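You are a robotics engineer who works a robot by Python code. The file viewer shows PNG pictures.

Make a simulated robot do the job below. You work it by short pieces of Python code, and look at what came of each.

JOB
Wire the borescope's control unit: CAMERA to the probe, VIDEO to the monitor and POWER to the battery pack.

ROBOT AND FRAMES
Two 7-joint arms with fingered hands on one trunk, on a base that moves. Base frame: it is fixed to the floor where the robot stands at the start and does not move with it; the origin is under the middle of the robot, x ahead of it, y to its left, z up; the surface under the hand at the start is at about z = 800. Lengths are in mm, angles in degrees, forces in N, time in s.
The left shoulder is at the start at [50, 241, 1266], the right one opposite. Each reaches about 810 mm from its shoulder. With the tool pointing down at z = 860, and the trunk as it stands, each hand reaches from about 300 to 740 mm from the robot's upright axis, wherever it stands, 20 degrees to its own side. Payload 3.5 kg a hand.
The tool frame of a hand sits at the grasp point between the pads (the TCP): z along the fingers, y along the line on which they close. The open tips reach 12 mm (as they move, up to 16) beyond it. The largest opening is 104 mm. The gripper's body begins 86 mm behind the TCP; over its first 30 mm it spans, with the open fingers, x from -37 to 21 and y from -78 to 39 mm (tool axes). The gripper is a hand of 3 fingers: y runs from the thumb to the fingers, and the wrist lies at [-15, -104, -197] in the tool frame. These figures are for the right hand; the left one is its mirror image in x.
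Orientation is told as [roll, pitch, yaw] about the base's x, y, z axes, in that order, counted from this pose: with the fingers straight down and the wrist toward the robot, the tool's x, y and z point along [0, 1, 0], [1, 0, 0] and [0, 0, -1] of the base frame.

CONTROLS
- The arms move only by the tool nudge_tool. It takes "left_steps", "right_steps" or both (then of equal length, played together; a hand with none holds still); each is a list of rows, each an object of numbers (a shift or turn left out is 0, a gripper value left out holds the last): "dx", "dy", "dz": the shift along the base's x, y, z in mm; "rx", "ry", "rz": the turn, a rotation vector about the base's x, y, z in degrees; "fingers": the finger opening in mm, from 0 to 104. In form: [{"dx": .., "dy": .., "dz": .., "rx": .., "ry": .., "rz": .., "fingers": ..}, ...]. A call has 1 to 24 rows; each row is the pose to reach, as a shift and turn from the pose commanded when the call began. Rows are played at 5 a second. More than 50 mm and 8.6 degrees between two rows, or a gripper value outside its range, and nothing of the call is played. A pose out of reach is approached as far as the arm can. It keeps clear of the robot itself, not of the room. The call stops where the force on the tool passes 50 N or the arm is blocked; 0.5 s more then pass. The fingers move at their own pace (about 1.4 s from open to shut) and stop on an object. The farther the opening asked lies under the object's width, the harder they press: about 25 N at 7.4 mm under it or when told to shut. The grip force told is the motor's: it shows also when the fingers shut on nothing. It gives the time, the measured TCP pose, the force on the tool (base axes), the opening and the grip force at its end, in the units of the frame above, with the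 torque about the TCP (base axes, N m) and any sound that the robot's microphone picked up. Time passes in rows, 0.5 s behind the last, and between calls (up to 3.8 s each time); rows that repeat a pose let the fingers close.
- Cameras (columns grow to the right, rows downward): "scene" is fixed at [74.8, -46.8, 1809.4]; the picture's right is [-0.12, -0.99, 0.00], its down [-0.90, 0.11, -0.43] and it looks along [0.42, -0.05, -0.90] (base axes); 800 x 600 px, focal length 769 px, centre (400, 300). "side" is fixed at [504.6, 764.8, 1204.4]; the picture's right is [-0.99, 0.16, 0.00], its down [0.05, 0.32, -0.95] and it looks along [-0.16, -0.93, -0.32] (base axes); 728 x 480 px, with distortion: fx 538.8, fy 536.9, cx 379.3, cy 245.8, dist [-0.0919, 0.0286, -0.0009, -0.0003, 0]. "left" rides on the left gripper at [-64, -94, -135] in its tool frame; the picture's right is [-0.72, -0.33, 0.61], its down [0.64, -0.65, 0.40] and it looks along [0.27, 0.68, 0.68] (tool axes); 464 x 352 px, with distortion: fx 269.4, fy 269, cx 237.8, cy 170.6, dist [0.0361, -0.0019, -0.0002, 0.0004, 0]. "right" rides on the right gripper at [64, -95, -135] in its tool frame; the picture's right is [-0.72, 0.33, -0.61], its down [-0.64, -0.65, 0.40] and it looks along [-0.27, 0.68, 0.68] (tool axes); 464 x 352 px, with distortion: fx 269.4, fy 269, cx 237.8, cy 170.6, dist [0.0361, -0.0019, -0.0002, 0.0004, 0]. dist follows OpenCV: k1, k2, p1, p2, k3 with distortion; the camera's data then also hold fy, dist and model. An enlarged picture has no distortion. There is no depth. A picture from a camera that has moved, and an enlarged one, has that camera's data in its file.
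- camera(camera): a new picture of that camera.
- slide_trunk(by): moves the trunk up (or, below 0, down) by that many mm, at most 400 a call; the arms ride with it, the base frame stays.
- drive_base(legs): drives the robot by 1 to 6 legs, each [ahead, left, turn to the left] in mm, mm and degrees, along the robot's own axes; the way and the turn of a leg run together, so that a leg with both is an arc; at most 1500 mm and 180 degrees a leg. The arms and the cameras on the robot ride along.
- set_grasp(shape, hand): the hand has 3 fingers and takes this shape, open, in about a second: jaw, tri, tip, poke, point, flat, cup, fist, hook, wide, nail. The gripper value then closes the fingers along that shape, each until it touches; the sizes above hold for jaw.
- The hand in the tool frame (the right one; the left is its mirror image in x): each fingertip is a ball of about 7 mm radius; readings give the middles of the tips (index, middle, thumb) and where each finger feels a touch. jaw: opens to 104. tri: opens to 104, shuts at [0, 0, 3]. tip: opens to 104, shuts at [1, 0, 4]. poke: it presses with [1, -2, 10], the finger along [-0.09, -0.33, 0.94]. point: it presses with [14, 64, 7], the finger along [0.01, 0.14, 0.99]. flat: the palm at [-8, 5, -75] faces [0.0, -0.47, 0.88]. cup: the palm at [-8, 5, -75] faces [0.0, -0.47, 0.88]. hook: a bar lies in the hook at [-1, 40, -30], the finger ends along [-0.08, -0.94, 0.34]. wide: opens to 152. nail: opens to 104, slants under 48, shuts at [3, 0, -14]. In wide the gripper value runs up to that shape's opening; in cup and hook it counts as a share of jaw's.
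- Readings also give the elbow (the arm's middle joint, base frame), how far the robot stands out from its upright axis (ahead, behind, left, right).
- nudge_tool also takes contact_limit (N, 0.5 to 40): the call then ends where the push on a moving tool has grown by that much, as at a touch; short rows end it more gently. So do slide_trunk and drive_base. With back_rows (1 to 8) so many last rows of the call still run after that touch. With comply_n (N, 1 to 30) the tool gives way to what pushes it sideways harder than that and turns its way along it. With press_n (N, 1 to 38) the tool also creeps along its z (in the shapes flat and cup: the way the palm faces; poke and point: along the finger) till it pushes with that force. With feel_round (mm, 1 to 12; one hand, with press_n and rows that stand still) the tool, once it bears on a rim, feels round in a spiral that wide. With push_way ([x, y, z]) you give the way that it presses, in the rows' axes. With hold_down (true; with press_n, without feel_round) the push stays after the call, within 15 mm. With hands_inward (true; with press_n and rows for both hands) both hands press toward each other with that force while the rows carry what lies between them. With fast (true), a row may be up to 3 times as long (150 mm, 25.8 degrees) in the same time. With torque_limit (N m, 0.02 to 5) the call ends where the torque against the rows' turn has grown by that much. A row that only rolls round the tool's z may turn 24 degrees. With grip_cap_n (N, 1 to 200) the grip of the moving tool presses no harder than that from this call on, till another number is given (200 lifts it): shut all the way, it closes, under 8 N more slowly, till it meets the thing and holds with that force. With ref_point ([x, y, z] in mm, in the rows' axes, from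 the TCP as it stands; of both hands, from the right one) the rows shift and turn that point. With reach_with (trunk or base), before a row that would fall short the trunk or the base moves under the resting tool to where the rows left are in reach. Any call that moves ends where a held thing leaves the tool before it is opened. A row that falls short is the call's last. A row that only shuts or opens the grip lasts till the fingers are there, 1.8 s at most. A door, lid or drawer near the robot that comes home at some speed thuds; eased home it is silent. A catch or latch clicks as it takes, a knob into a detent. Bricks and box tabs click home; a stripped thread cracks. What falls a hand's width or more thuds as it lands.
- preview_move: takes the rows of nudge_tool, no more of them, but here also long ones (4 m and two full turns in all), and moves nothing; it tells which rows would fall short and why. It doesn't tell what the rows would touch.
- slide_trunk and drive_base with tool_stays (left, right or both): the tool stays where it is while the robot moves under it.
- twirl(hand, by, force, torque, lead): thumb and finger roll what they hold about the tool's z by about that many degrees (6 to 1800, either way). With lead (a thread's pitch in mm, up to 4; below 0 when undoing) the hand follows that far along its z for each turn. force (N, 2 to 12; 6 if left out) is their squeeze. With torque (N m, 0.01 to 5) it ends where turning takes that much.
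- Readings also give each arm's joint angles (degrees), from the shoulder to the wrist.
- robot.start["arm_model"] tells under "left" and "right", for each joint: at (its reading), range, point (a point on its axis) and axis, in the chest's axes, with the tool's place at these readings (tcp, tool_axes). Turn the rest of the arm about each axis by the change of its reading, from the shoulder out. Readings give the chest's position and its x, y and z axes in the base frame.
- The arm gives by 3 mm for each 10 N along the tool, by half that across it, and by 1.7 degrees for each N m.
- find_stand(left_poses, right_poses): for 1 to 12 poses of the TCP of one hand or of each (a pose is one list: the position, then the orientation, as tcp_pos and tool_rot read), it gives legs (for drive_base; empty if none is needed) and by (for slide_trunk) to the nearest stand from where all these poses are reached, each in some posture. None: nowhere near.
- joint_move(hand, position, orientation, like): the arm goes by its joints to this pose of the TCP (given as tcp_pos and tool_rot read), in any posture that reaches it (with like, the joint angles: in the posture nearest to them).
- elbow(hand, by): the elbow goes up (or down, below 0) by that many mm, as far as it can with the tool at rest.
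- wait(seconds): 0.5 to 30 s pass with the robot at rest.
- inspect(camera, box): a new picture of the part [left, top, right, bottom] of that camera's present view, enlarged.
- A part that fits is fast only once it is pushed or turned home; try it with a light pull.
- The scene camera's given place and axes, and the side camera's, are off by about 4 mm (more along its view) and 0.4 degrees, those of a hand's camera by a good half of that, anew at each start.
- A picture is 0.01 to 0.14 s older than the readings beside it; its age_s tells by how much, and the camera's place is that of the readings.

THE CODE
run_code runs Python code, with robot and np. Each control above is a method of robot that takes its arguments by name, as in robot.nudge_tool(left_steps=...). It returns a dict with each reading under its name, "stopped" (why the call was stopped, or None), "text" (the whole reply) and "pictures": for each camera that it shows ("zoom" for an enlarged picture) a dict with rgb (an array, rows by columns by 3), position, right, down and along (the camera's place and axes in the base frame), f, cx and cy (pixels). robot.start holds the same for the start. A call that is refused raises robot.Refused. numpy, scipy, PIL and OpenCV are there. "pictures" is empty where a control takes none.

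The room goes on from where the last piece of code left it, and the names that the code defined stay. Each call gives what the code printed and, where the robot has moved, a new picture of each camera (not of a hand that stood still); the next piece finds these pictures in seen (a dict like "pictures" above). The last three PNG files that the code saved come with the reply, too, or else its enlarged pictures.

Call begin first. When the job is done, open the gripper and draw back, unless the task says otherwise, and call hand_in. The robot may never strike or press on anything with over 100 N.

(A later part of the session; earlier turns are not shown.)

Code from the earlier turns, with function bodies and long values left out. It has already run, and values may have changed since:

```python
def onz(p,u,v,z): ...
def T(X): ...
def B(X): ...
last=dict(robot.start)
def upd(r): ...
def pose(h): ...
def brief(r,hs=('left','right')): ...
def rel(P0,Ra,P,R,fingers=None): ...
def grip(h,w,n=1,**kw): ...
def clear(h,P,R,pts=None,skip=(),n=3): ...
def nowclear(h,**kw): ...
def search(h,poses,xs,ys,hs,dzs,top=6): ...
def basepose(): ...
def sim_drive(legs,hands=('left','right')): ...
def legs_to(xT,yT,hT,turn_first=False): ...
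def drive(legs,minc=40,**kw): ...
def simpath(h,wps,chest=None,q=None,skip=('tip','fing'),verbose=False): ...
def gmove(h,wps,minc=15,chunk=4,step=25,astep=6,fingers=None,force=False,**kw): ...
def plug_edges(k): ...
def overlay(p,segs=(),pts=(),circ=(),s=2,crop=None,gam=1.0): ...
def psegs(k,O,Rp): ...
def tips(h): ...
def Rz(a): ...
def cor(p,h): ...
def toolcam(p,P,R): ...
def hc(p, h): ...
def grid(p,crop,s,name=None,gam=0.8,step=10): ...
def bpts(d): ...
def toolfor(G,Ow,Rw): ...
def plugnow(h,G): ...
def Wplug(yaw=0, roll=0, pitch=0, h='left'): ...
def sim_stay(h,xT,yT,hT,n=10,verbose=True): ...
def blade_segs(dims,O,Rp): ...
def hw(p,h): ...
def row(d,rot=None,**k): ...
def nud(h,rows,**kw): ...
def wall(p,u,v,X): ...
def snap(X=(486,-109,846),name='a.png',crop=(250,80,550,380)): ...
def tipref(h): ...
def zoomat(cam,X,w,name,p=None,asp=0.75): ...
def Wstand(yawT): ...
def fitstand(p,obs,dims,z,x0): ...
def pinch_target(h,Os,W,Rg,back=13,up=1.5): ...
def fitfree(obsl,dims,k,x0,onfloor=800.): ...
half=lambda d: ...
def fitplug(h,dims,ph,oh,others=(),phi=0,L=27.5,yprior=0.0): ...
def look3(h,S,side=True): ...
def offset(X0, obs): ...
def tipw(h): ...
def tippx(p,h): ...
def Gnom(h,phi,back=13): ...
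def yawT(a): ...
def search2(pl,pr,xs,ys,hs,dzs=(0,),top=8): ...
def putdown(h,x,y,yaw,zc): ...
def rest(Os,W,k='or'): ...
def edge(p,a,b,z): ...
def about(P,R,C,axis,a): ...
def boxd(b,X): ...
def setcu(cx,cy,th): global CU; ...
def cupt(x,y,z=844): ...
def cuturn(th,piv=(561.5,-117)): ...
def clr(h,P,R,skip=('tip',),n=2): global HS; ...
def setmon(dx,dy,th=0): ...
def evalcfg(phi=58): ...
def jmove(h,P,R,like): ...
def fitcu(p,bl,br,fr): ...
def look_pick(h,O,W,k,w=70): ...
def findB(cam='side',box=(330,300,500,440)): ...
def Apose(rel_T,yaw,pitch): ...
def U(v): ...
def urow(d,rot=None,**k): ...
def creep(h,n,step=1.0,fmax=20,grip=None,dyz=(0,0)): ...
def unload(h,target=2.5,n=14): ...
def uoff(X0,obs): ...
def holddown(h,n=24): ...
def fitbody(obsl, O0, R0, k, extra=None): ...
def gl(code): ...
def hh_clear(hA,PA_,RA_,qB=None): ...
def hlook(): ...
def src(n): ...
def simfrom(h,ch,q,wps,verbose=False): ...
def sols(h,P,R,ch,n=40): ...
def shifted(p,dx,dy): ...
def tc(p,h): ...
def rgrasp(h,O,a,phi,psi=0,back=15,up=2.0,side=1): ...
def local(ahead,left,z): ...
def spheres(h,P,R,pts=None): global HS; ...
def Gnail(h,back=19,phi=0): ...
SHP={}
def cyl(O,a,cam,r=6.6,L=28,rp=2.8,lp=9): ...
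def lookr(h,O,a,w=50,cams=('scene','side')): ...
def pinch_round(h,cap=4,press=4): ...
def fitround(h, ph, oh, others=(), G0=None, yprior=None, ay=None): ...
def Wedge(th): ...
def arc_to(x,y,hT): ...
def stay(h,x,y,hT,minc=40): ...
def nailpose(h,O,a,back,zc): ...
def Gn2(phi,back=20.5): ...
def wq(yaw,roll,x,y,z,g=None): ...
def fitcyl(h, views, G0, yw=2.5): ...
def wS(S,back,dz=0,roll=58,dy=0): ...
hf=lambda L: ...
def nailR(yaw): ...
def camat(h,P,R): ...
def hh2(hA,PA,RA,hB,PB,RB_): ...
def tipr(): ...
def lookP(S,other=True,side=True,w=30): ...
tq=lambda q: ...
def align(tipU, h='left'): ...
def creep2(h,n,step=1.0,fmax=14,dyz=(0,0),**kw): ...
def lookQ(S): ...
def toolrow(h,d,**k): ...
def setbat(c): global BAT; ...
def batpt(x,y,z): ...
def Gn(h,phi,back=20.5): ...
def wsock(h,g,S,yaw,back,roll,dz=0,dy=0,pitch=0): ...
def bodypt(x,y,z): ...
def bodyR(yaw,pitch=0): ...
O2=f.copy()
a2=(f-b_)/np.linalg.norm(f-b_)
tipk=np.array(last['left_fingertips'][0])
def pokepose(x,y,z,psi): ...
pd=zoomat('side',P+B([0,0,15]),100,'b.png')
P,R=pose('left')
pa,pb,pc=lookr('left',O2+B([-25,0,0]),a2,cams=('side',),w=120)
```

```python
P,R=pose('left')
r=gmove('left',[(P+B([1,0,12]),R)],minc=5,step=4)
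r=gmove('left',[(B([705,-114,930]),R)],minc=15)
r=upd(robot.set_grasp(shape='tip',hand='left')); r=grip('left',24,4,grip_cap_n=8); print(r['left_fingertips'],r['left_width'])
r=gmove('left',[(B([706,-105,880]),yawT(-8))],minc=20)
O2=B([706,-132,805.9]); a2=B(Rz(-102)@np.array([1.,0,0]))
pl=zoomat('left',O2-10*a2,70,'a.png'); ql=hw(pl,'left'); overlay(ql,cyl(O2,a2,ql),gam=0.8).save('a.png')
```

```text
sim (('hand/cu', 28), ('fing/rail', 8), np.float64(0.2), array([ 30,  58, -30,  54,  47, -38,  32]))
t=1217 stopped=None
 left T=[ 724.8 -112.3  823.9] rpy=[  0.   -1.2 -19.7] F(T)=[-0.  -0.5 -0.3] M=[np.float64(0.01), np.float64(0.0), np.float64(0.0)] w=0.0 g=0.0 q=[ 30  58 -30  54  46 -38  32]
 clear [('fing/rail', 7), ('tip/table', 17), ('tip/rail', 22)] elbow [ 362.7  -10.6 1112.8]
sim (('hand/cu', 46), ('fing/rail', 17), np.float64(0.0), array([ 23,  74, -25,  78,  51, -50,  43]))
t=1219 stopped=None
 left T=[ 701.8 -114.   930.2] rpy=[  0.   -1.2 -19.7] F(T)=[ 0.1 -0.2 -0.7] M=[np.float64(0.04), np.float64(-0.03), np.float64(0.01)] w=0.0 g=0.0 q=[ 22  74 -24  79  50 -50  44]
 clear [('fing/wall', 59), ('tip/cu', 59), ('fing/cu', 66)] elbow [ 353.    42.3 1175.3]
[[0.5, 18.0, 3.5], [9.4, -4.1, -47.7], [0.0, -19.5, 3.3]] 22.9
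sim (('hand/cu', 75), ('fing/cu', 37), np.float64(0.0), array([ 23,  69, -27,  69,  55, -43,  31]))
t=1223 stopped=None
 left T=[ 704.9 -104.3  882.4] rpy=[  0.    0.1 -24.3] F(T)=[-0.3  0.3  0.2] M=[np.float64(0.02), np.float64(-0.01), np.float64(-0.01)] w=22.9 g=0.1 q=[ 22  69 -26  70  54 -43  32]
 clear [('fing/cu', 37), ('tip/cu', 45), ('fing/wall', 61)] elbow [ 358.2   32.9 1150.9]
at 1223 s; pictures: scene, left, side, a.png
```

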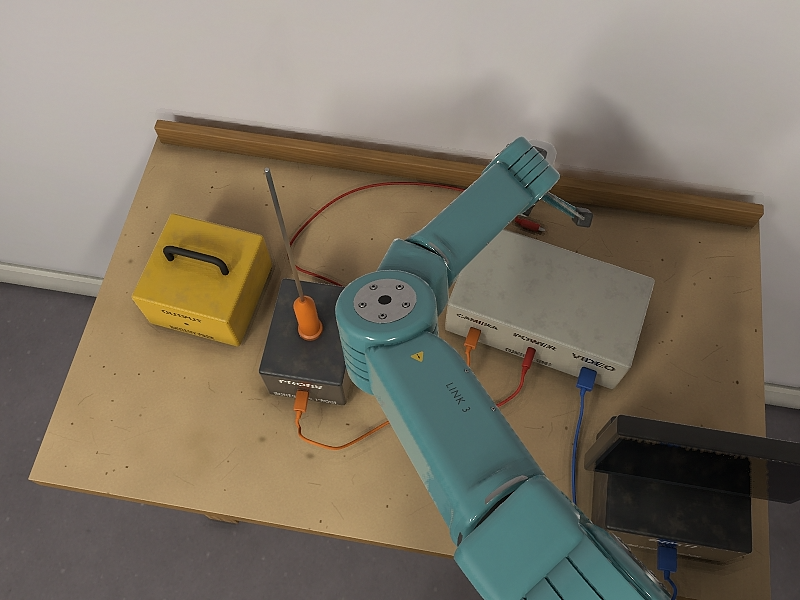

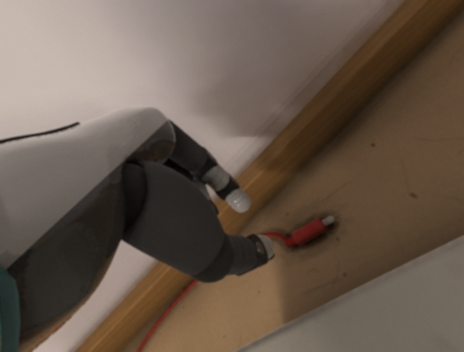

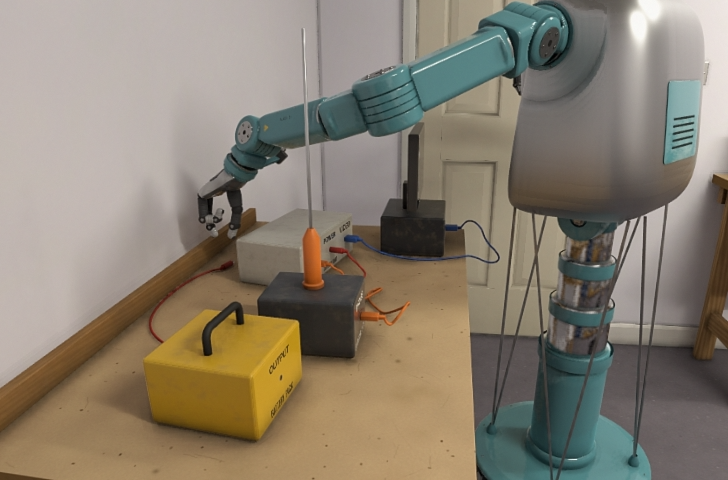

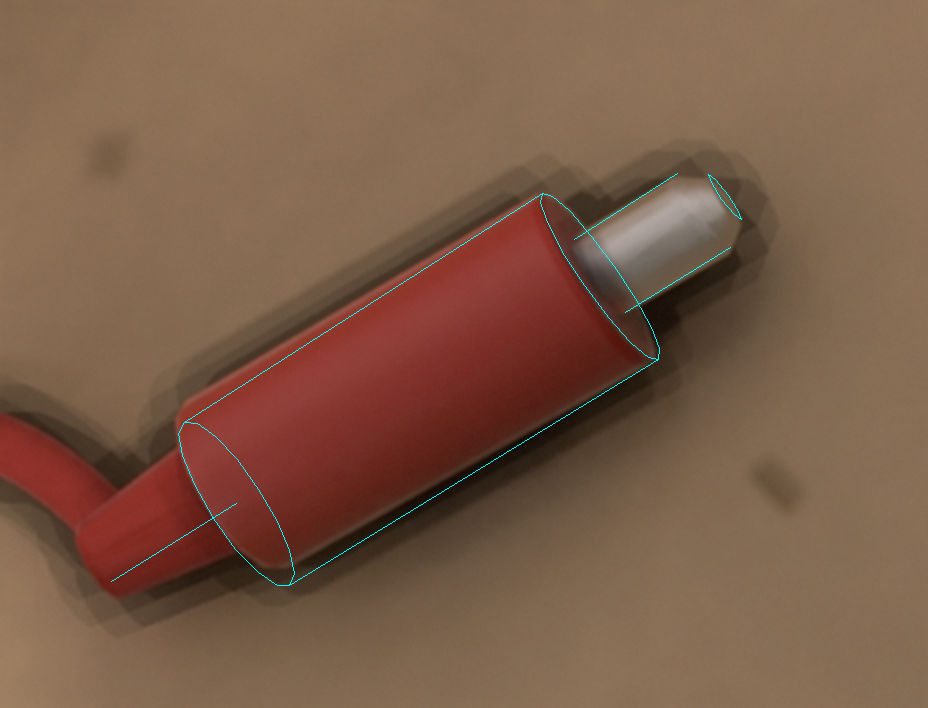

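```python
f=onz(ql,598/2,277/2,805.9); b_=onz(ql,228/2,487/2,805.9); print(T(f),T(b_),np.linalg.norm(f-b_))
O2=f.copy(); a2=(f-b_)/np.linalg.norm(f-b_); print(T(a2*100),np.degrees(np.arctan2(T(a2*100)[1],T(a2*100)[0])))
for psi in (0,-3):
    P1,R1=rgrasp('left',O2,a2,0,psi,back=15); print(psi,T(P1),clear('left',P1,R1,n=5),simpath('left',[(P1+B([0,0,30]),R1),(P1,R1)]))
SHP['left']='nail'
for x,y,al in ((690,-10,-100),(680,0,-100),(670,10,-90),(690,10,-90),(700,0,-90),(680,-5,-80),(650,15,-90),(620,20,-90)):
    a=B(Rz(al)@np.array([1.,0,0])); P2,R2=nailpose('left',B([x,y,805.9]),a,20,807)
    print(x,y,al,clear('left',P2,R2,n=5,skip=('tip',))[1:],simpath('left',[(P2+B([0,0,60]),R2),(P2,R2)]))
SHP.clear()
```

```text
[ 706.  -131.9  805.9] [ 712.9 -105.3  805.9] 27.43741543068933
[-25.2 -96.8   0. ] -104.60457355157878
0 [ 710.4 -117.   811.4] [('tip/table', 1), ('hand/cu', 13), ('fing/table', 14), ('fing/rail', 21), ('fing/cu', 24)] (('hand/cu', 13), ('tip/table', 1), np.float64(0.1), array([ 28,  58, -29,  52,  61, -34,  10]))
-3 [ 710.6 -117.   811.4] [('tip/table', 1), ('fing/table', 13), ('hand/cu', 18), ('fing/rail', 19), ('fing/cu', 29)] (('hand/cu', 18), ('tip/table', 1), np.float64(0.1), array([ 32,  56, -30,  48,  62, -38,   6]))
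690 -10 -100 [('cam/cu', 16), ('fing/rail', 29), ('hand/cu', 37), ('fing/cu', 45)] (('cam/cu', 16), ('fing/table', -1), np.float64(0.2), array([ 18,  61, -22,  39,  89, -28, -18]))
680 0 -100 [('cam/cu', 16), ('fing/rail', 39), ('hand/cu', 44), ('fing/cu', 53)] (('cam/cu', 16), ('fing/table', -1), np.float64(0.2), array([ 13,  64, -21,  42,  91, -27, -17]))
670 10 -90 [('cam/cu', 16), ('hand/cu', 45), ('flange/cu', 50), ('fing/rail', 51)] (('cam/cu', 16), ('fing/cu', -1), np.float64(0.1), array([  5,  69, -26,  53,  72, -21,  21]))
690 10 -90 [('cam/cu', 16), ('fing/rail', 31), ('hand/cu', 49), ('flange/cu', 53)] (('cam/cu', 16), ('fing/table', -1), np.float64(0.2), array([ 14,  64, -24,  43,  77, -25,   6]))
700 0 -90 [('cam/cu', 16), ('fing/rail', 21), ('hand/cu', 42), ('flange/cu', 47)] (('cam/cu', 16), ('fing/table', -1), np.float64(0.2), array([ 19,  62, -24,  40,  75, -27,   4]))
680 -5 -80 [('cam/cu', 16), ('hand/cu', 24), ('flange/cu', 30), ('fing/cu', 36)] (('cam/cu', 16), ('fing/cu', -1), np.float64(0.0), array([  8,  67, -25,  57,  50, -29,  48]))
650 15 -90 [('cam/cu', 16), ('hand/cu', 45), ('flange/probe', 47), ('flange/cu', 51)] (('cam/cu', 16), ('fing/cu', -9), np.float64(0.2), array([ -3,  74, -28,  60,  67, -17,  35]))
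620 20 -90 [('cam/cu', 16), ('hand/probe', 27), ('flange/probe', 30), ('wrist/phandle', 40)] (('cam/cu', 16), ('fing/cu', -10), np.float64(0.5), array([  1,  83, -48,  70,  31,  -9,  86]))
at 1223 s; pictures: none, as the robot has not moved
```

```python
P1,R1=rgrasp('left',O2,a2,0,-1,back=16)
r=gmove('left',[(P1+B([0,0,35]),R1),(P1+B([0,0,12]),R1)],minc=12,step=12)
print([T(c) for c,_ in tips('left')])
pa,pb,pc=lookr('left',O2,a2,cams=('side',),w=70)
```

```text
sim (('hand/cu', 27), ('tip/table', 13), np.float64(0.1), array([ 29,  59, -29,  54,  61, -37,  11]))
t=1225 stopped=None
 left T=[ 710.4 -115.6  821.6] rpy=[ -0.1   1.1 -31.2] F(T)=[-1.  -0.1  0.6] M=[np.float64(-0.03), np.float64(0.01), np.float64(0.03)] w=22.9 g=0.0 q=[ 29  59 -28  54  61 -37  10]
 clear [('tip/table', 13), ('fing/table', 25), ('fing/rail', 26)] elbow [ 359.8   -5.4 1118.1]
[array([ 727.9, -119.6,  817.8]), array([ 709.7, -105.6,  869.4]), array([ 690.7, -110.4,  819.1])]
at 1225 s; pictures: scene, left, side, b.png, c.png
```

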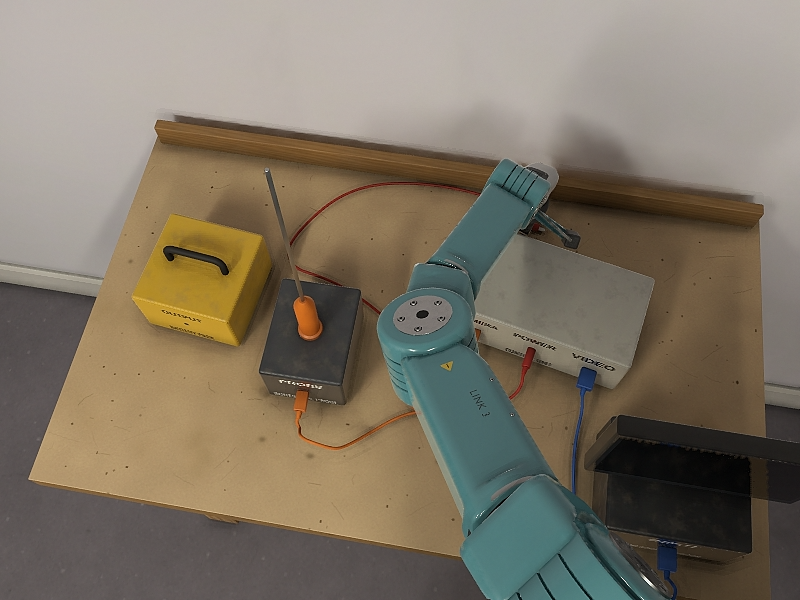

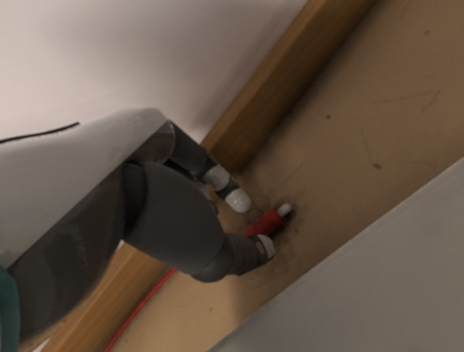

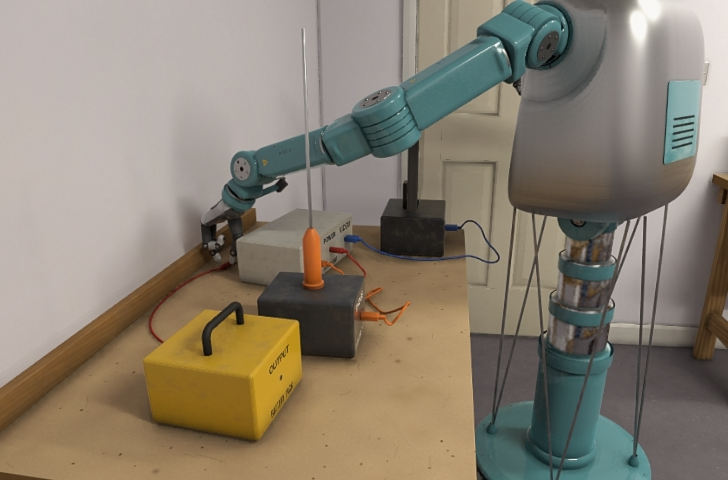

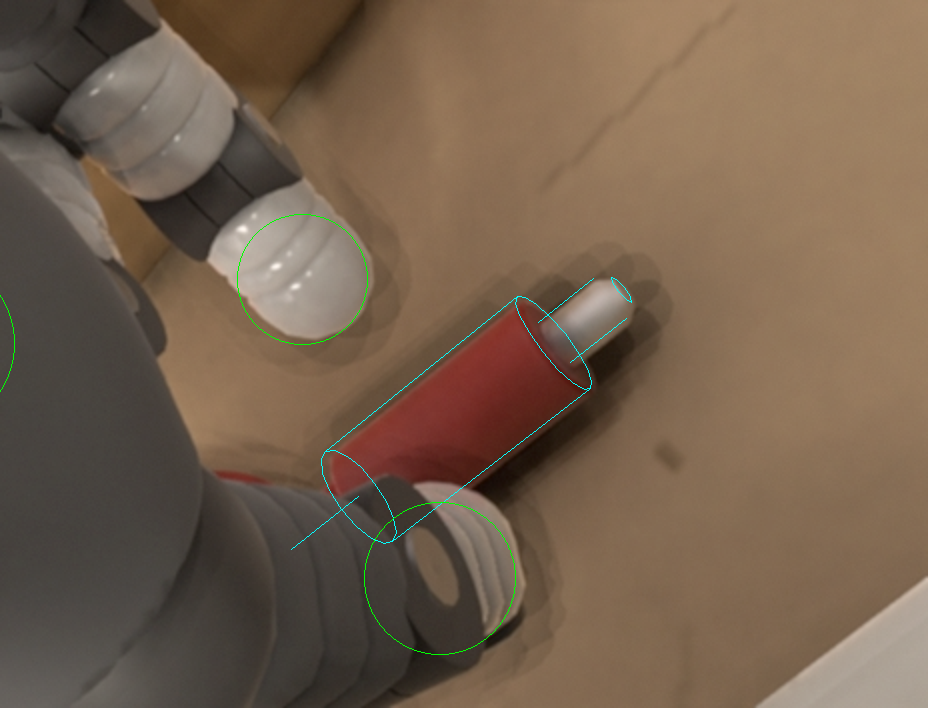

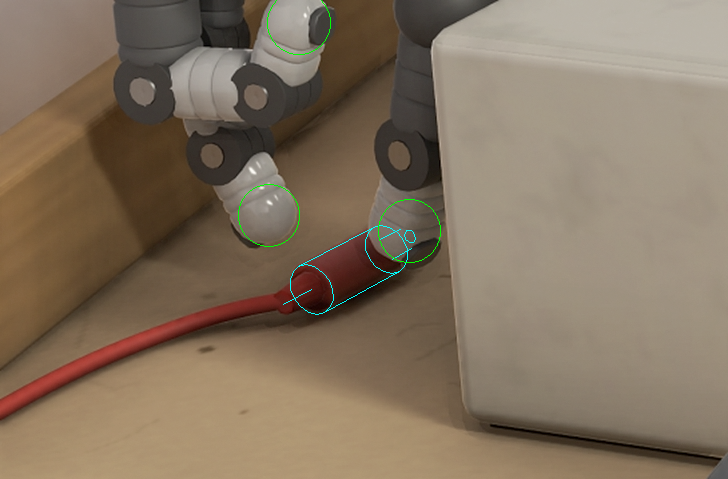

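```python
r=pinch_round('left')
P,R=pose('left'); Gt=(np.array([-16,-0.5,4.5]),Gnom('left',0)[1])
O,Rp=plugnow('left',Gt)
pa,pb,pc=lookr('left',O,Rp[:,0],cams=('side',),w=70)
```

```text
t=1228 stopped=stopped in row 12 (left hand): the force on the tool changed by as much as was asked; the commanded pose now lies on the row's line, as far along as the tool got
 left T=[ 712.9 -115.2  814.7] rpy=[  0.    1.1 -31.1] F(T)=[ 0.3 -0.6  1. ] M=[np.float64(0.03), np.float64(-0.01), np.float64(0.0)] w=22.9 g=0.1 q=[ 30  57 -29  51  62 -36   8]
   left_touch [[-2.5, 19.7, 12.4], None, None]
[array([ 730.4, -119.2,  810.9]), array([ 712.2, -105.3,  862.5]), array([ 693.2, -110.1,  812.2])]
t=1232 stopped=None
 left T=[ 713.4 -115.2  815. ] rpy=[ -0.2   1.  -31.1] F(T)=[ 1.3 -1.3  3.7] M=[np.float64(-0.02), np.float64(0.0), np.float64(0.04)] w=4.2 g=4.1 q=[ 30  57 -28  50  62 -36   8]
   left_mean force [ 0.9 -0.3  3.8]
   left_touch [[-1.1, 8.0, 7.6], None, [0.0, -4.8, 6.4]]
[[-0.2, 11.6, 5.3], [9.0, -2.3, -54.7], [0.1, -9.4, 2.9]] [array([ 724.5, -118.3,  809.5]), array([ 714.4, -105.9,  869.7]), array([ 704.3, -112.7,  812.3])]
t=1233 stopped=None
 left T=[ 712.5 -115.4  822.2] rpy=[ -0.1   1.  -31.2] F(T)=[-0.5 -0.  -0.2] M=[np.float64(0.02), np.float64(0.01), np.float64(-0.02)] w=4.1 g=4.2 q=[ 29  59 -28  53  61 -37  10]
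   left_mean force [-0.3 -0.4 -0.2]
   left_touch [[-1.2, 7.7, 6.4], None, [1.1, -4.7, 6.5]]
[[-0.5, 11.4, 4.7], [9.0, -2.3, -54.7], [0.1, -9.4, 2.9]]
at 1233 s; pictures: scene, left, side, b.png, c.png
```

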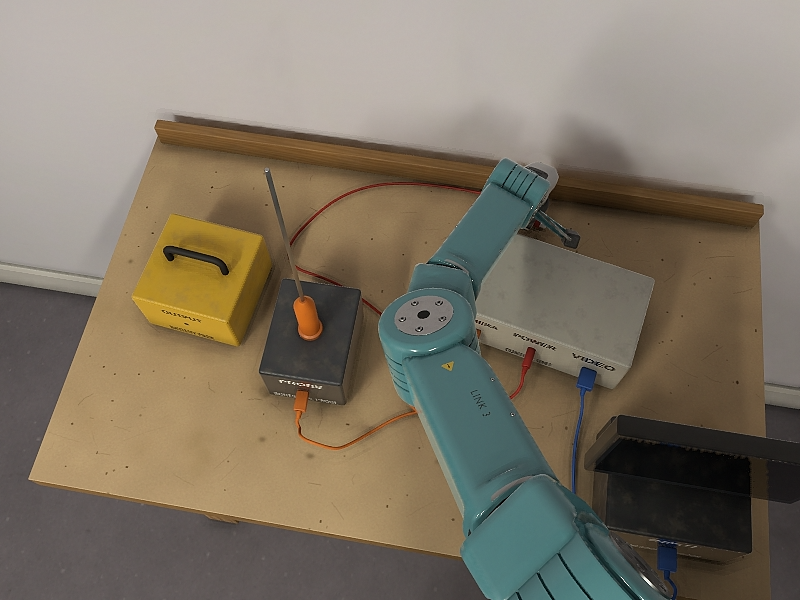

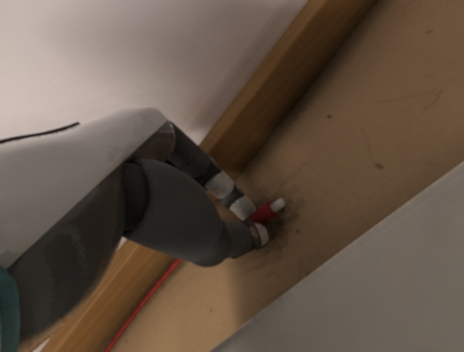

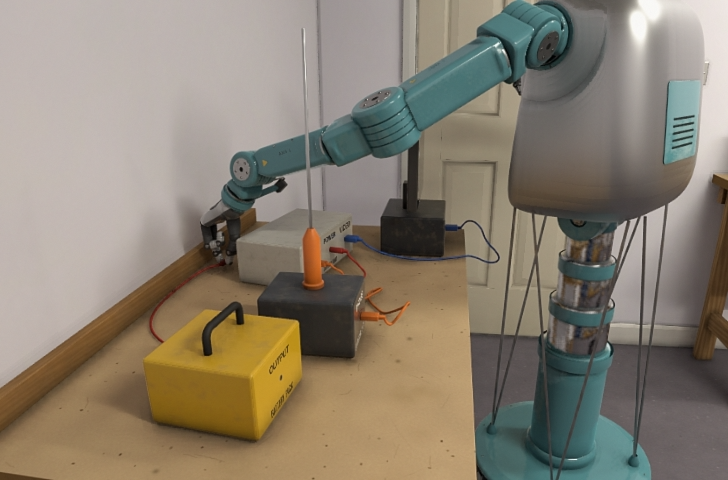

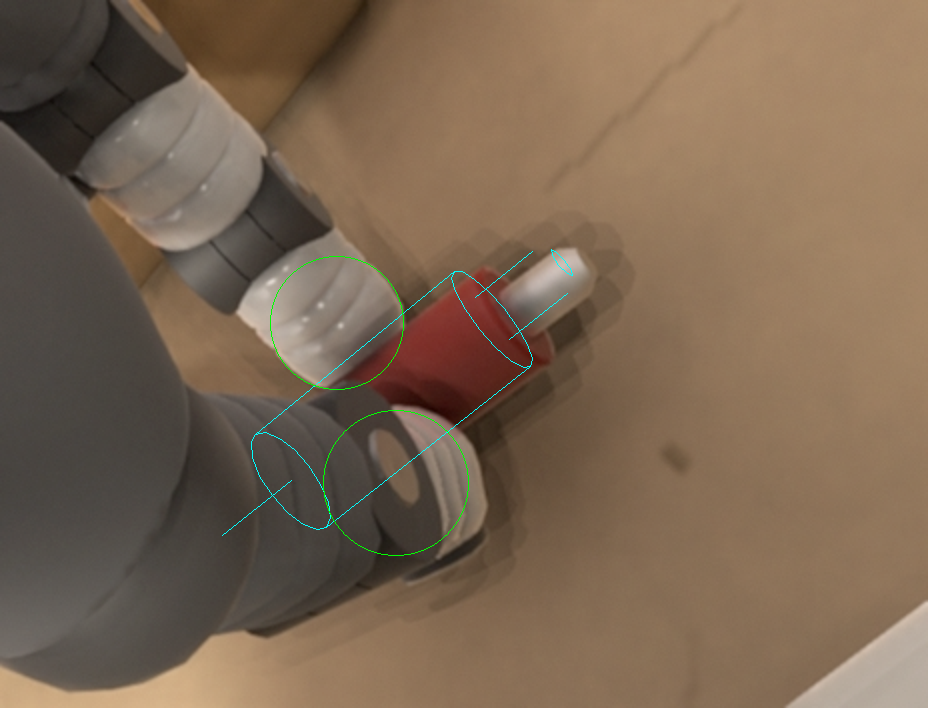

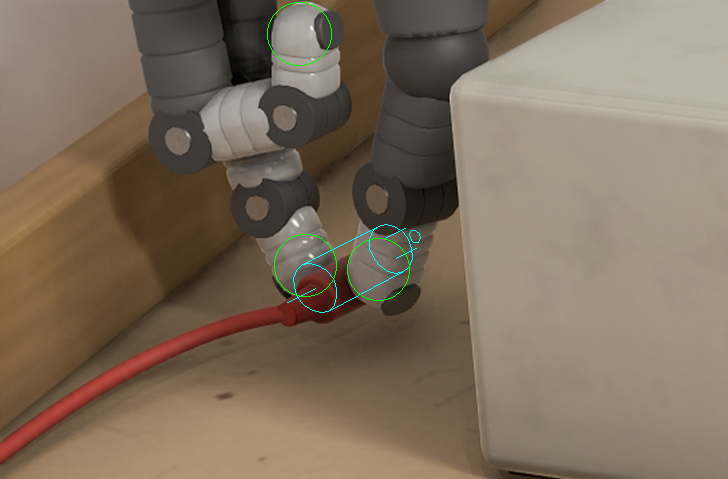

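```python
P,R=pose('left')
r=gmove('left',[(B([708,-50,819]),yawT(-10))],minc=10,step=5,astep=2,chunk=14,fingers=0,contact_limit=2.5)
print(last.get('left_touch'),last['left_width'])
if r is not None:
    r=gmove('left',[(B([686,25,819]),yawT(-3))],minc=10,step=5,astep=2,chunk=16,fingers=0,contact_limit=2.5)
    print(last.get('left_touch'),last['left_width'])
O,Rp=plugnow('left',Gt)
pa,pb,pc=lookr('left',O,Rp[:,0],cams=('side',),w=120)
```

```text
sim (('hand/cu', 14), ('tip/table', 9), np.float64(0.0), array([ 21,  63, -25,  51,  69, -32,   7]))
t=1236 stopped=None
 left T=[707.8 -51.  819.7] rpy=[  0.2  -0.1 -26.8] F(T)=[ 0.1 -0.7 -0.7] M=[np.float64(0.02), np.float64(-0.02), np.float64(0.0)] w=6.3 g=4.0 q=[ 20  63 -25  52  68 -32   8]
 clear [('fing/cu', 8), ('tip/table', 10), ('hand/cu', 15)] elbow [ 350.7   17.7 1126.2]
[[-1.0, 7.2, 4.5], None, [-0.6, -4.1, 5.4]] 6.3
sim (('hand/cu', 17), ('fing/cu', 8), np.float64(0.0), array([  7,  69, -20,  53,  76, -26,  11]))
t=1240 stopped=None
 left T=[684.9  26.3 818.3] rpy=[ -0.1   0.4 -19.6] F(T)=[-0.3 -0.1 -0.6] M=[np.float64(0.04), np.float64(0.01), np.float64(0.03)] w=7.2 g=3.9 q=[  6  69 -20  53  76 -27  10]
 clear [('tip/table', 9), ('fing/table', 22), ('cam/cu', 44)] elbow [ 332.7   52.4 1142.9]
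[[-0.7, 7.2, 4.6], None, [-1.0, -4.0, 5.6]] 7.2
at 1240 s; pictures: scene, left, side, b.png, c.png
```

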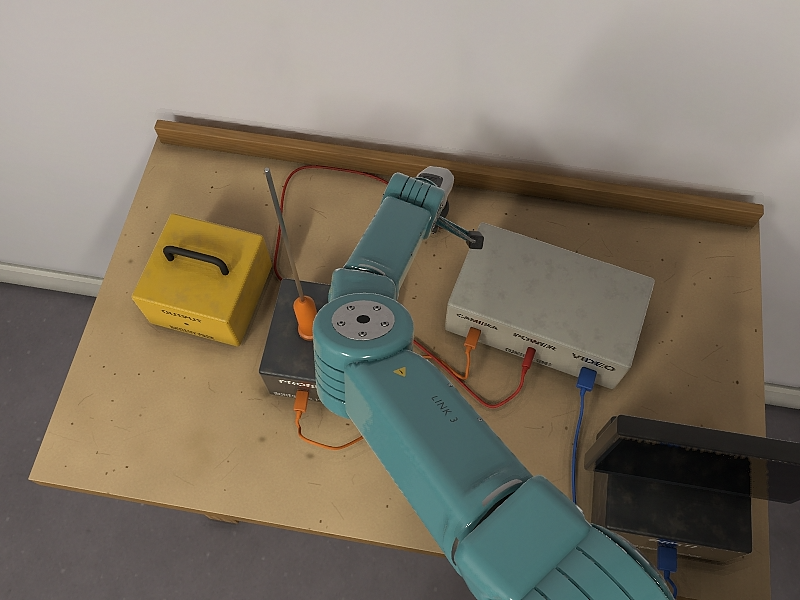

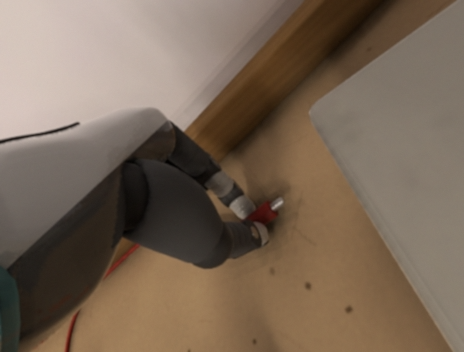

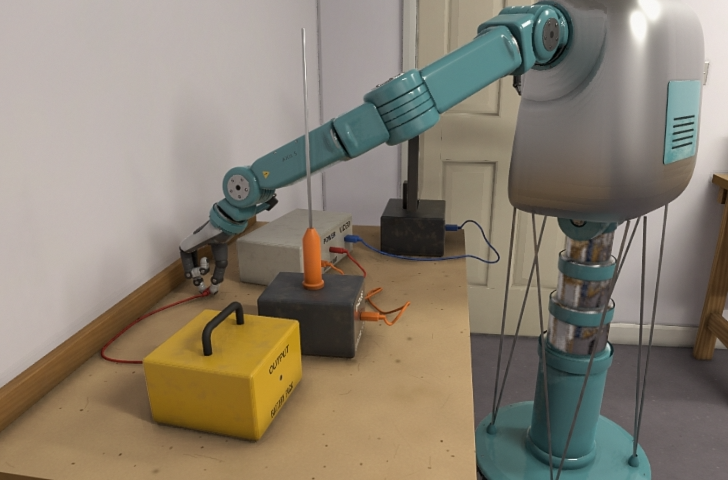

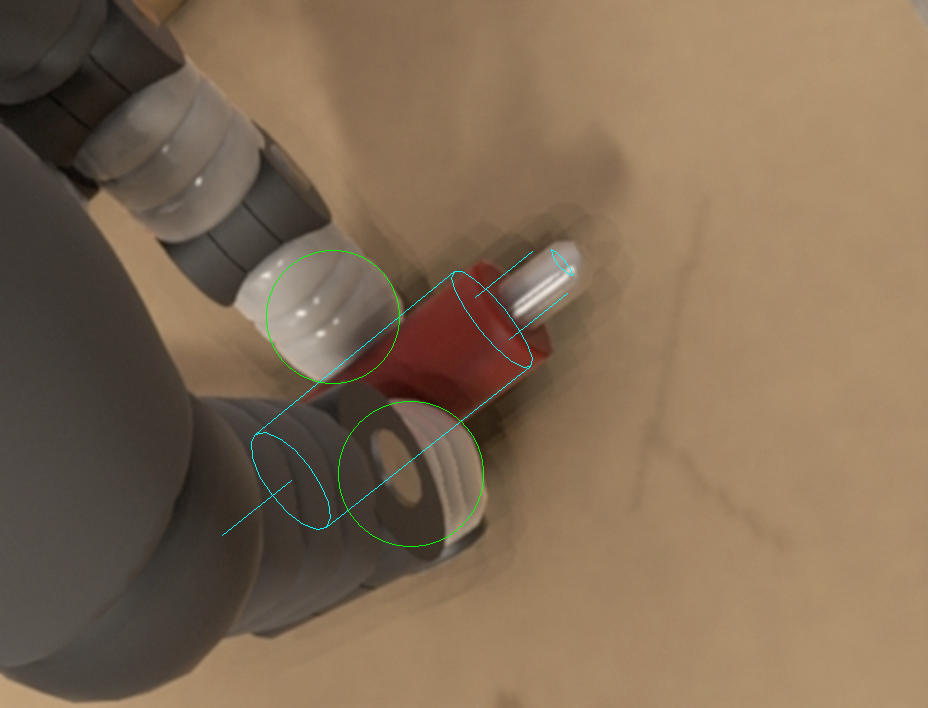

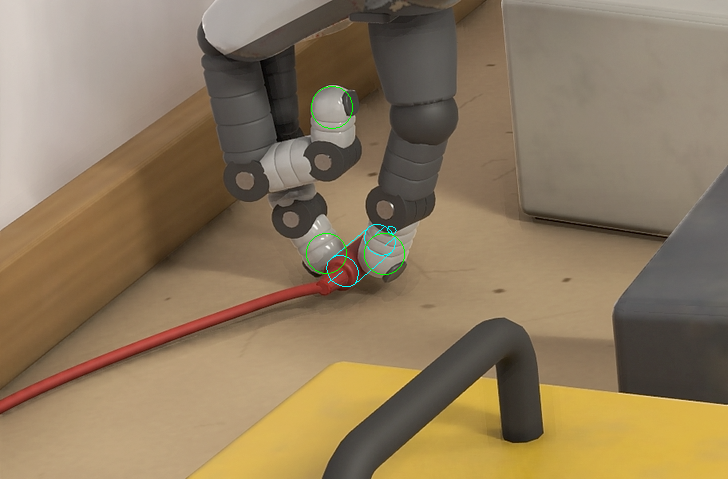

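```python
r=nud('left',[row([0,0,-1.0*i],fingers=0) for i in range(1,9)],contact_limit=2)
r=grip('left',16,3); r=grip('left',24,3)
pa,pb,pc=lookr('left',O,Rp[:,0],cams=('side',),w=120)
r=nud('left',[row([0,0,d]) for d in (4,10,20,35,50)])
print(nowclear('left',n=5), nowclear('left',skip=('tip','fing','hand','cam')))
O2=O.copy(); O2[2]=805.9; a2=Rp[:,0].copy(); a2[2]=0; a2/=np.linalg.norm(a2)
pl=zoomat('left',O2-10*a2,110,'a.png'); ql=hw(pl,'left'); overlay(ql,cyl(O2,a2,ql),gam=0.8).save('a.png')
```

```text
t=1242 stopped=stopped in row 8 (left hand): the force on the tool changed by as much as was asked; the commanded pose now lies on the row's line, as far along as the tool got
 left T=[686.9  26.2 812.2] rpy=[ -0.1   0.4 -19.7] F(T)=[-0.   0.4  1. ] M=[np.float64(0.0), np.float64(0.03), np.float64(0.01)] w=7.4 g=3.8 q=[  8  68 -20  52  77 -27   9]
   left_touch [[-1.1, 7.0, 5.0], None, [-1.4, -5.2, 5.3]]
t=1246 stopped=None
 left T=[684.6  25.  861.9] rpy=[ -0.1   0.4 -19.6] F(T)=[ 0.7 -0.2  0.5] M=[np.float64(0.0), np.float64(-0.01), np.float64(0.02)] w=24.2 g=0.0 q=[ -2  78 -17  62  78 -27  19]
[('fore/rod', 44), ('tip/table', 53), ('fing/cu', 61), ('fing/rail', 64), ('tip/cu', 65)] [('fore/rod', 44), ('elbow/rod', 71), ('upper/rod', 81)]
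at 1247 s; pictures: scene, left, side, b.png, c.png, a.png
```

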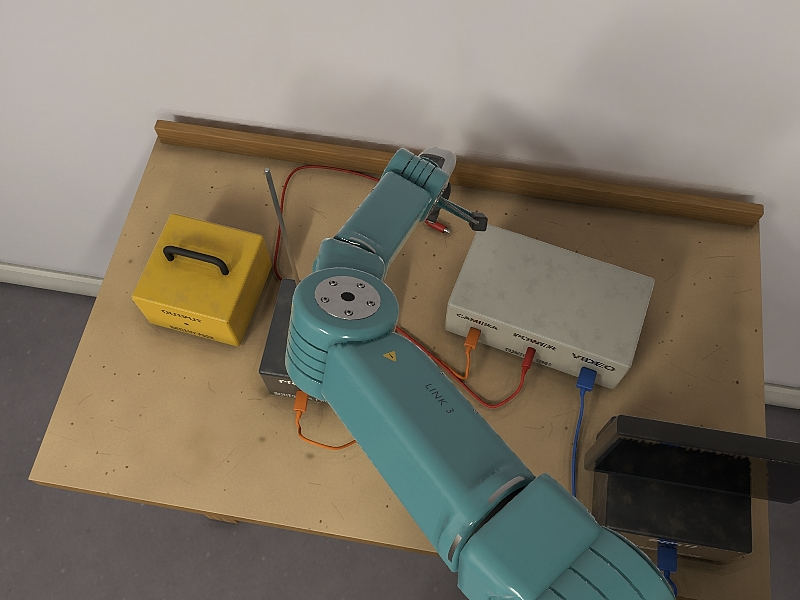

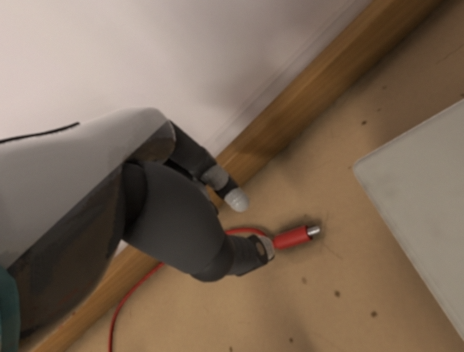

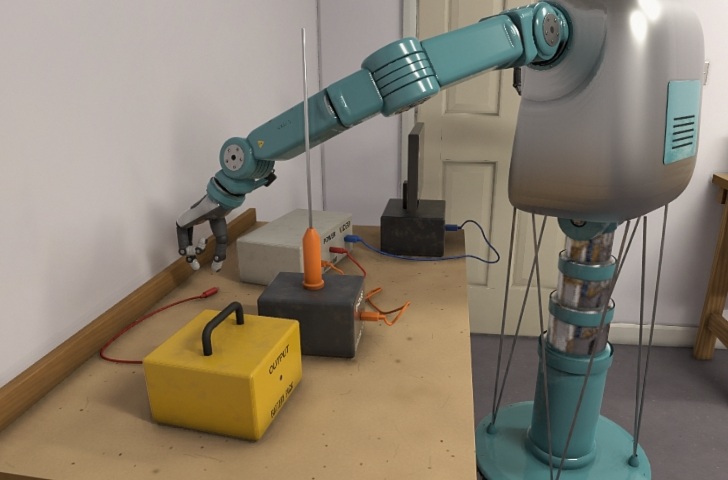

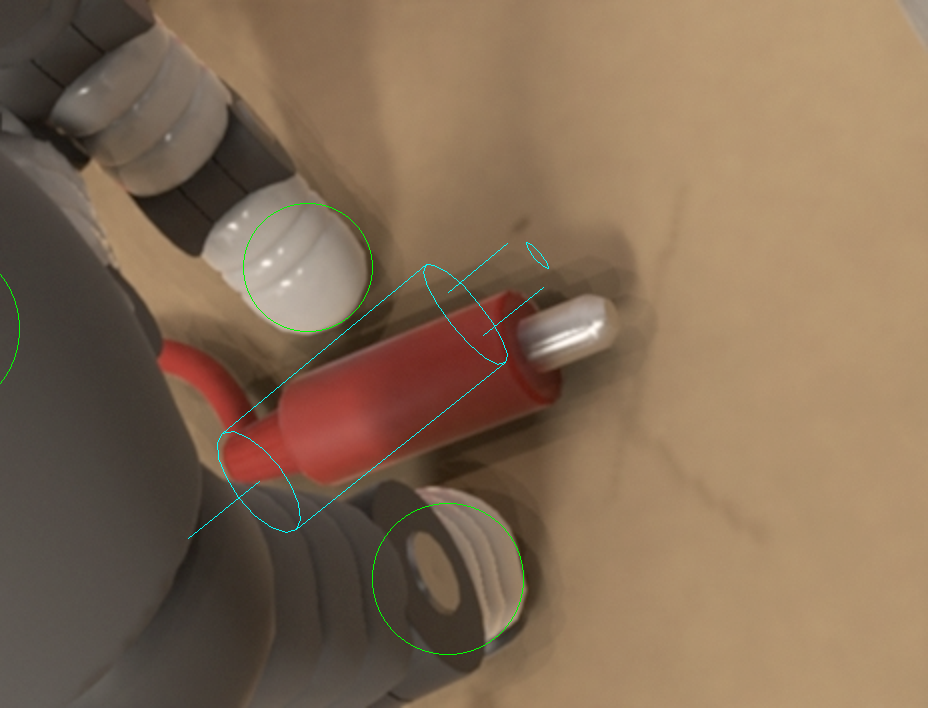

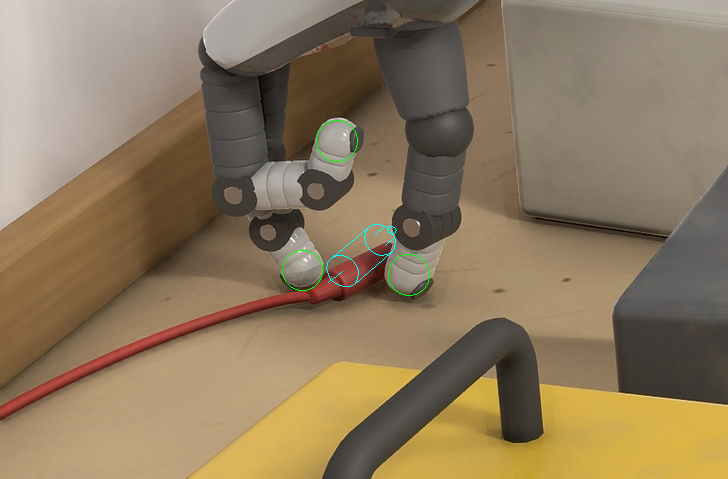

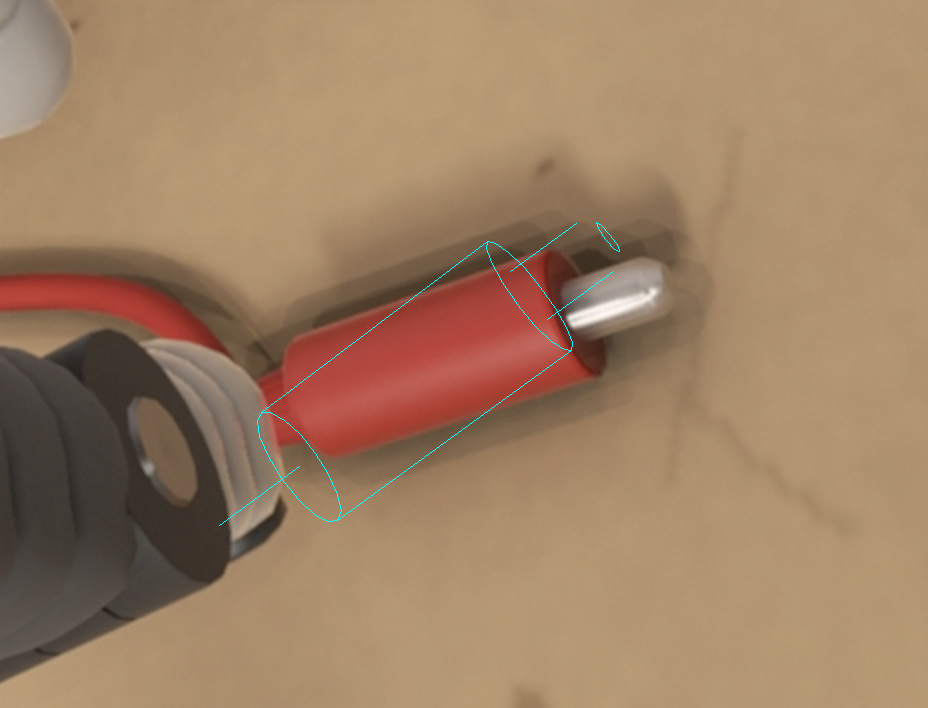

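```python
f=onz(ql,575/2,313/2,805.9); b_=onz(ql,310/2,398/2,805.9); print(T(f),T(b_),np.linalg.norm(f-b_))
O2=f.copy(); a2=(f-b_)/np.linalg.norm(f-b_); al2=np.degrees(np.arctan2(T(a2*100)[1],T(a2*100)[0])); print(al2)
r=upd(robot.elbow(hand='left',by=-60)); brief(r,('left',)); print(nowclear('left',skip=('tip','fing','hand','cam')),T(r['left_elbow']))
r=upd(robot.set_grasp(shape='nail',hand='left')); r=grip('left',24,4,grip_cap_n=8); print(r['left_fingertips'],r['left_width'])
for d in (0,8,15):
    a=Rz(d)@a2; P2,R2=nailpose('left',O2-20*a2+20*a,a,20,807)
    print(d,T(P2),clear('left',P2,R2,n=5,skip=('tip',))[1:]); print(simpath('left',[(P2+B([0,0,45]),R2),(P2,R2)],skip=('tip','fing','cam')))
print(robot.preview_move(left_steps=[rel(*pose('left'),*nailpose('left',O2,a2,20,807))])['text'])
```

```text
[679.5   7.8 805.9] [689.6  33.4 805.9] 27.560320553347072
-111.50072376120943
t=1248 stopped=None
 left T=[686.   26.2 863.1] rpy=[ -0.2   0.4 -19.6] F(T)=[-0.  -0.5 -0.2] M=[np.float64(0.01), np.float64(0.0), np.float64(0.01)] w=24.2 g=0.0 q=[ -5  64  11  62  62 -42  10]
[('fore/rod', 48), ('elbow/rod', 94), ('fore/phandle', 97)] [ 313.6   67.  1126.8]
[[-3.3, 18.3, -13.2], [9.0, -3.8, -46.5], [-2.0, -20.8, -15.5]] 23.8
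0 [687.9  29.  792.4] [('cam/cu', 26), ('fing/rail', 35), ('hand/cu', 54), ('fing/cu', 63)]
(('fore/rod', 44), ('fing/table', -1), np.float64(0.2), array([ 24,  55,   5,  24,  84, -43, -54]))
8 [687.5  29.1 792.4] [('cam/cu', 19), ('fing/rail', 36), ('hand/cu', 54), ('fing/cu', 62)]
(('fore/rod', 46), ('fing/table', -1), np.float64(0.2), array([ 14,  55,   4,  36,  77, -38, -32]))
15 [687.2  29.2 792.4] [('cam/cu', 17), ('fing/rail', 35), ('hand/cu', 49), ('flange/cu', 57)]
(('fore/rod', 48), ('fing/table', -1), np.float64(0.1), array([ 10,  56,   3,  43,  69, -35, -14]))
every row is in reach
left fingertips at the last pose, as now bent (base frame): [[680.0, -183.0, 805.0], [669.0, -159.0, 839.0], [650.0, -158.0, 807.0]]
at 1251 s; pictures: scene, side
```

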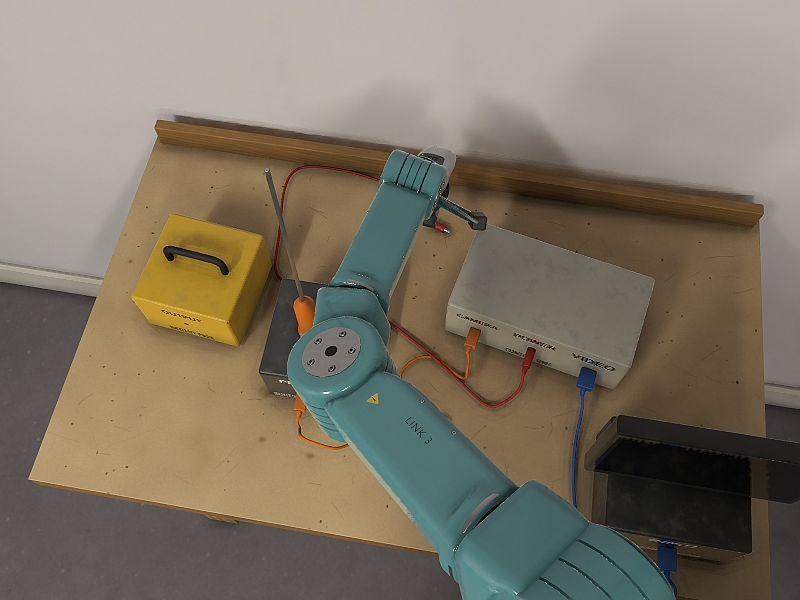

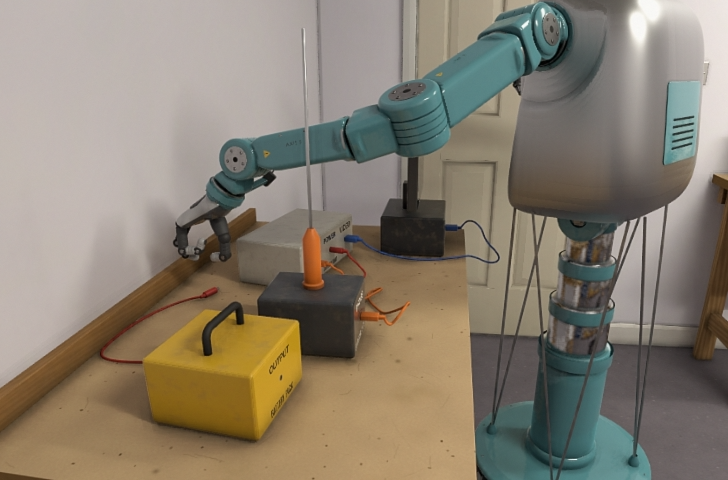

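```python
a=Rz(3)@a2; P2,R2=nailpose('left',O2-19*a2+19*a,a,19,807)
r=gmove('left',[(P2+B([0,0,45]),R2),(P2+B([0,0,16]),R2)],minc=20,step=10,astep=3)
print([T(c) for c,_ in tips('left')],nowclear('left',skip=('tip','fing','hand','cam')))
pa,pb,pc=lookr('left',O2,a2,cams=('side',),w=90)
```

```text
sim (('cam/cu', 37), ('fing/table', 15), np.float64(0.1), array([ 14,  57,   6,  38,  81, -41, -38]))
t=1254 stopped=None
 left T=[687.5  28.  808.3] rpy=[ -0.2  -0.2 -34.8] F(T)=[-0.1  0.1 -0.3] M=[np.float64(0.01), np.float64(0.0), np.float64(-0.01)] w=23.8 g=0.0 q=[ 13  57   7  38  80 -41 -38]
 clear [('fing/table', 16), ('tip/table', 17), ('cam/cu', 37)] elbow [ 333.2   20.5 1099. ]
[array([703.8,  19.2, 821.6]), array([686.6,  37.9, 854.8]), array([667. ,  32.6, 823.7])] [('fore/rod', 55), ('fore/phandle', 65), ('flange/cu', 77)]
at 1254 s; pictures: scene, left, side, b.png, c.png
```

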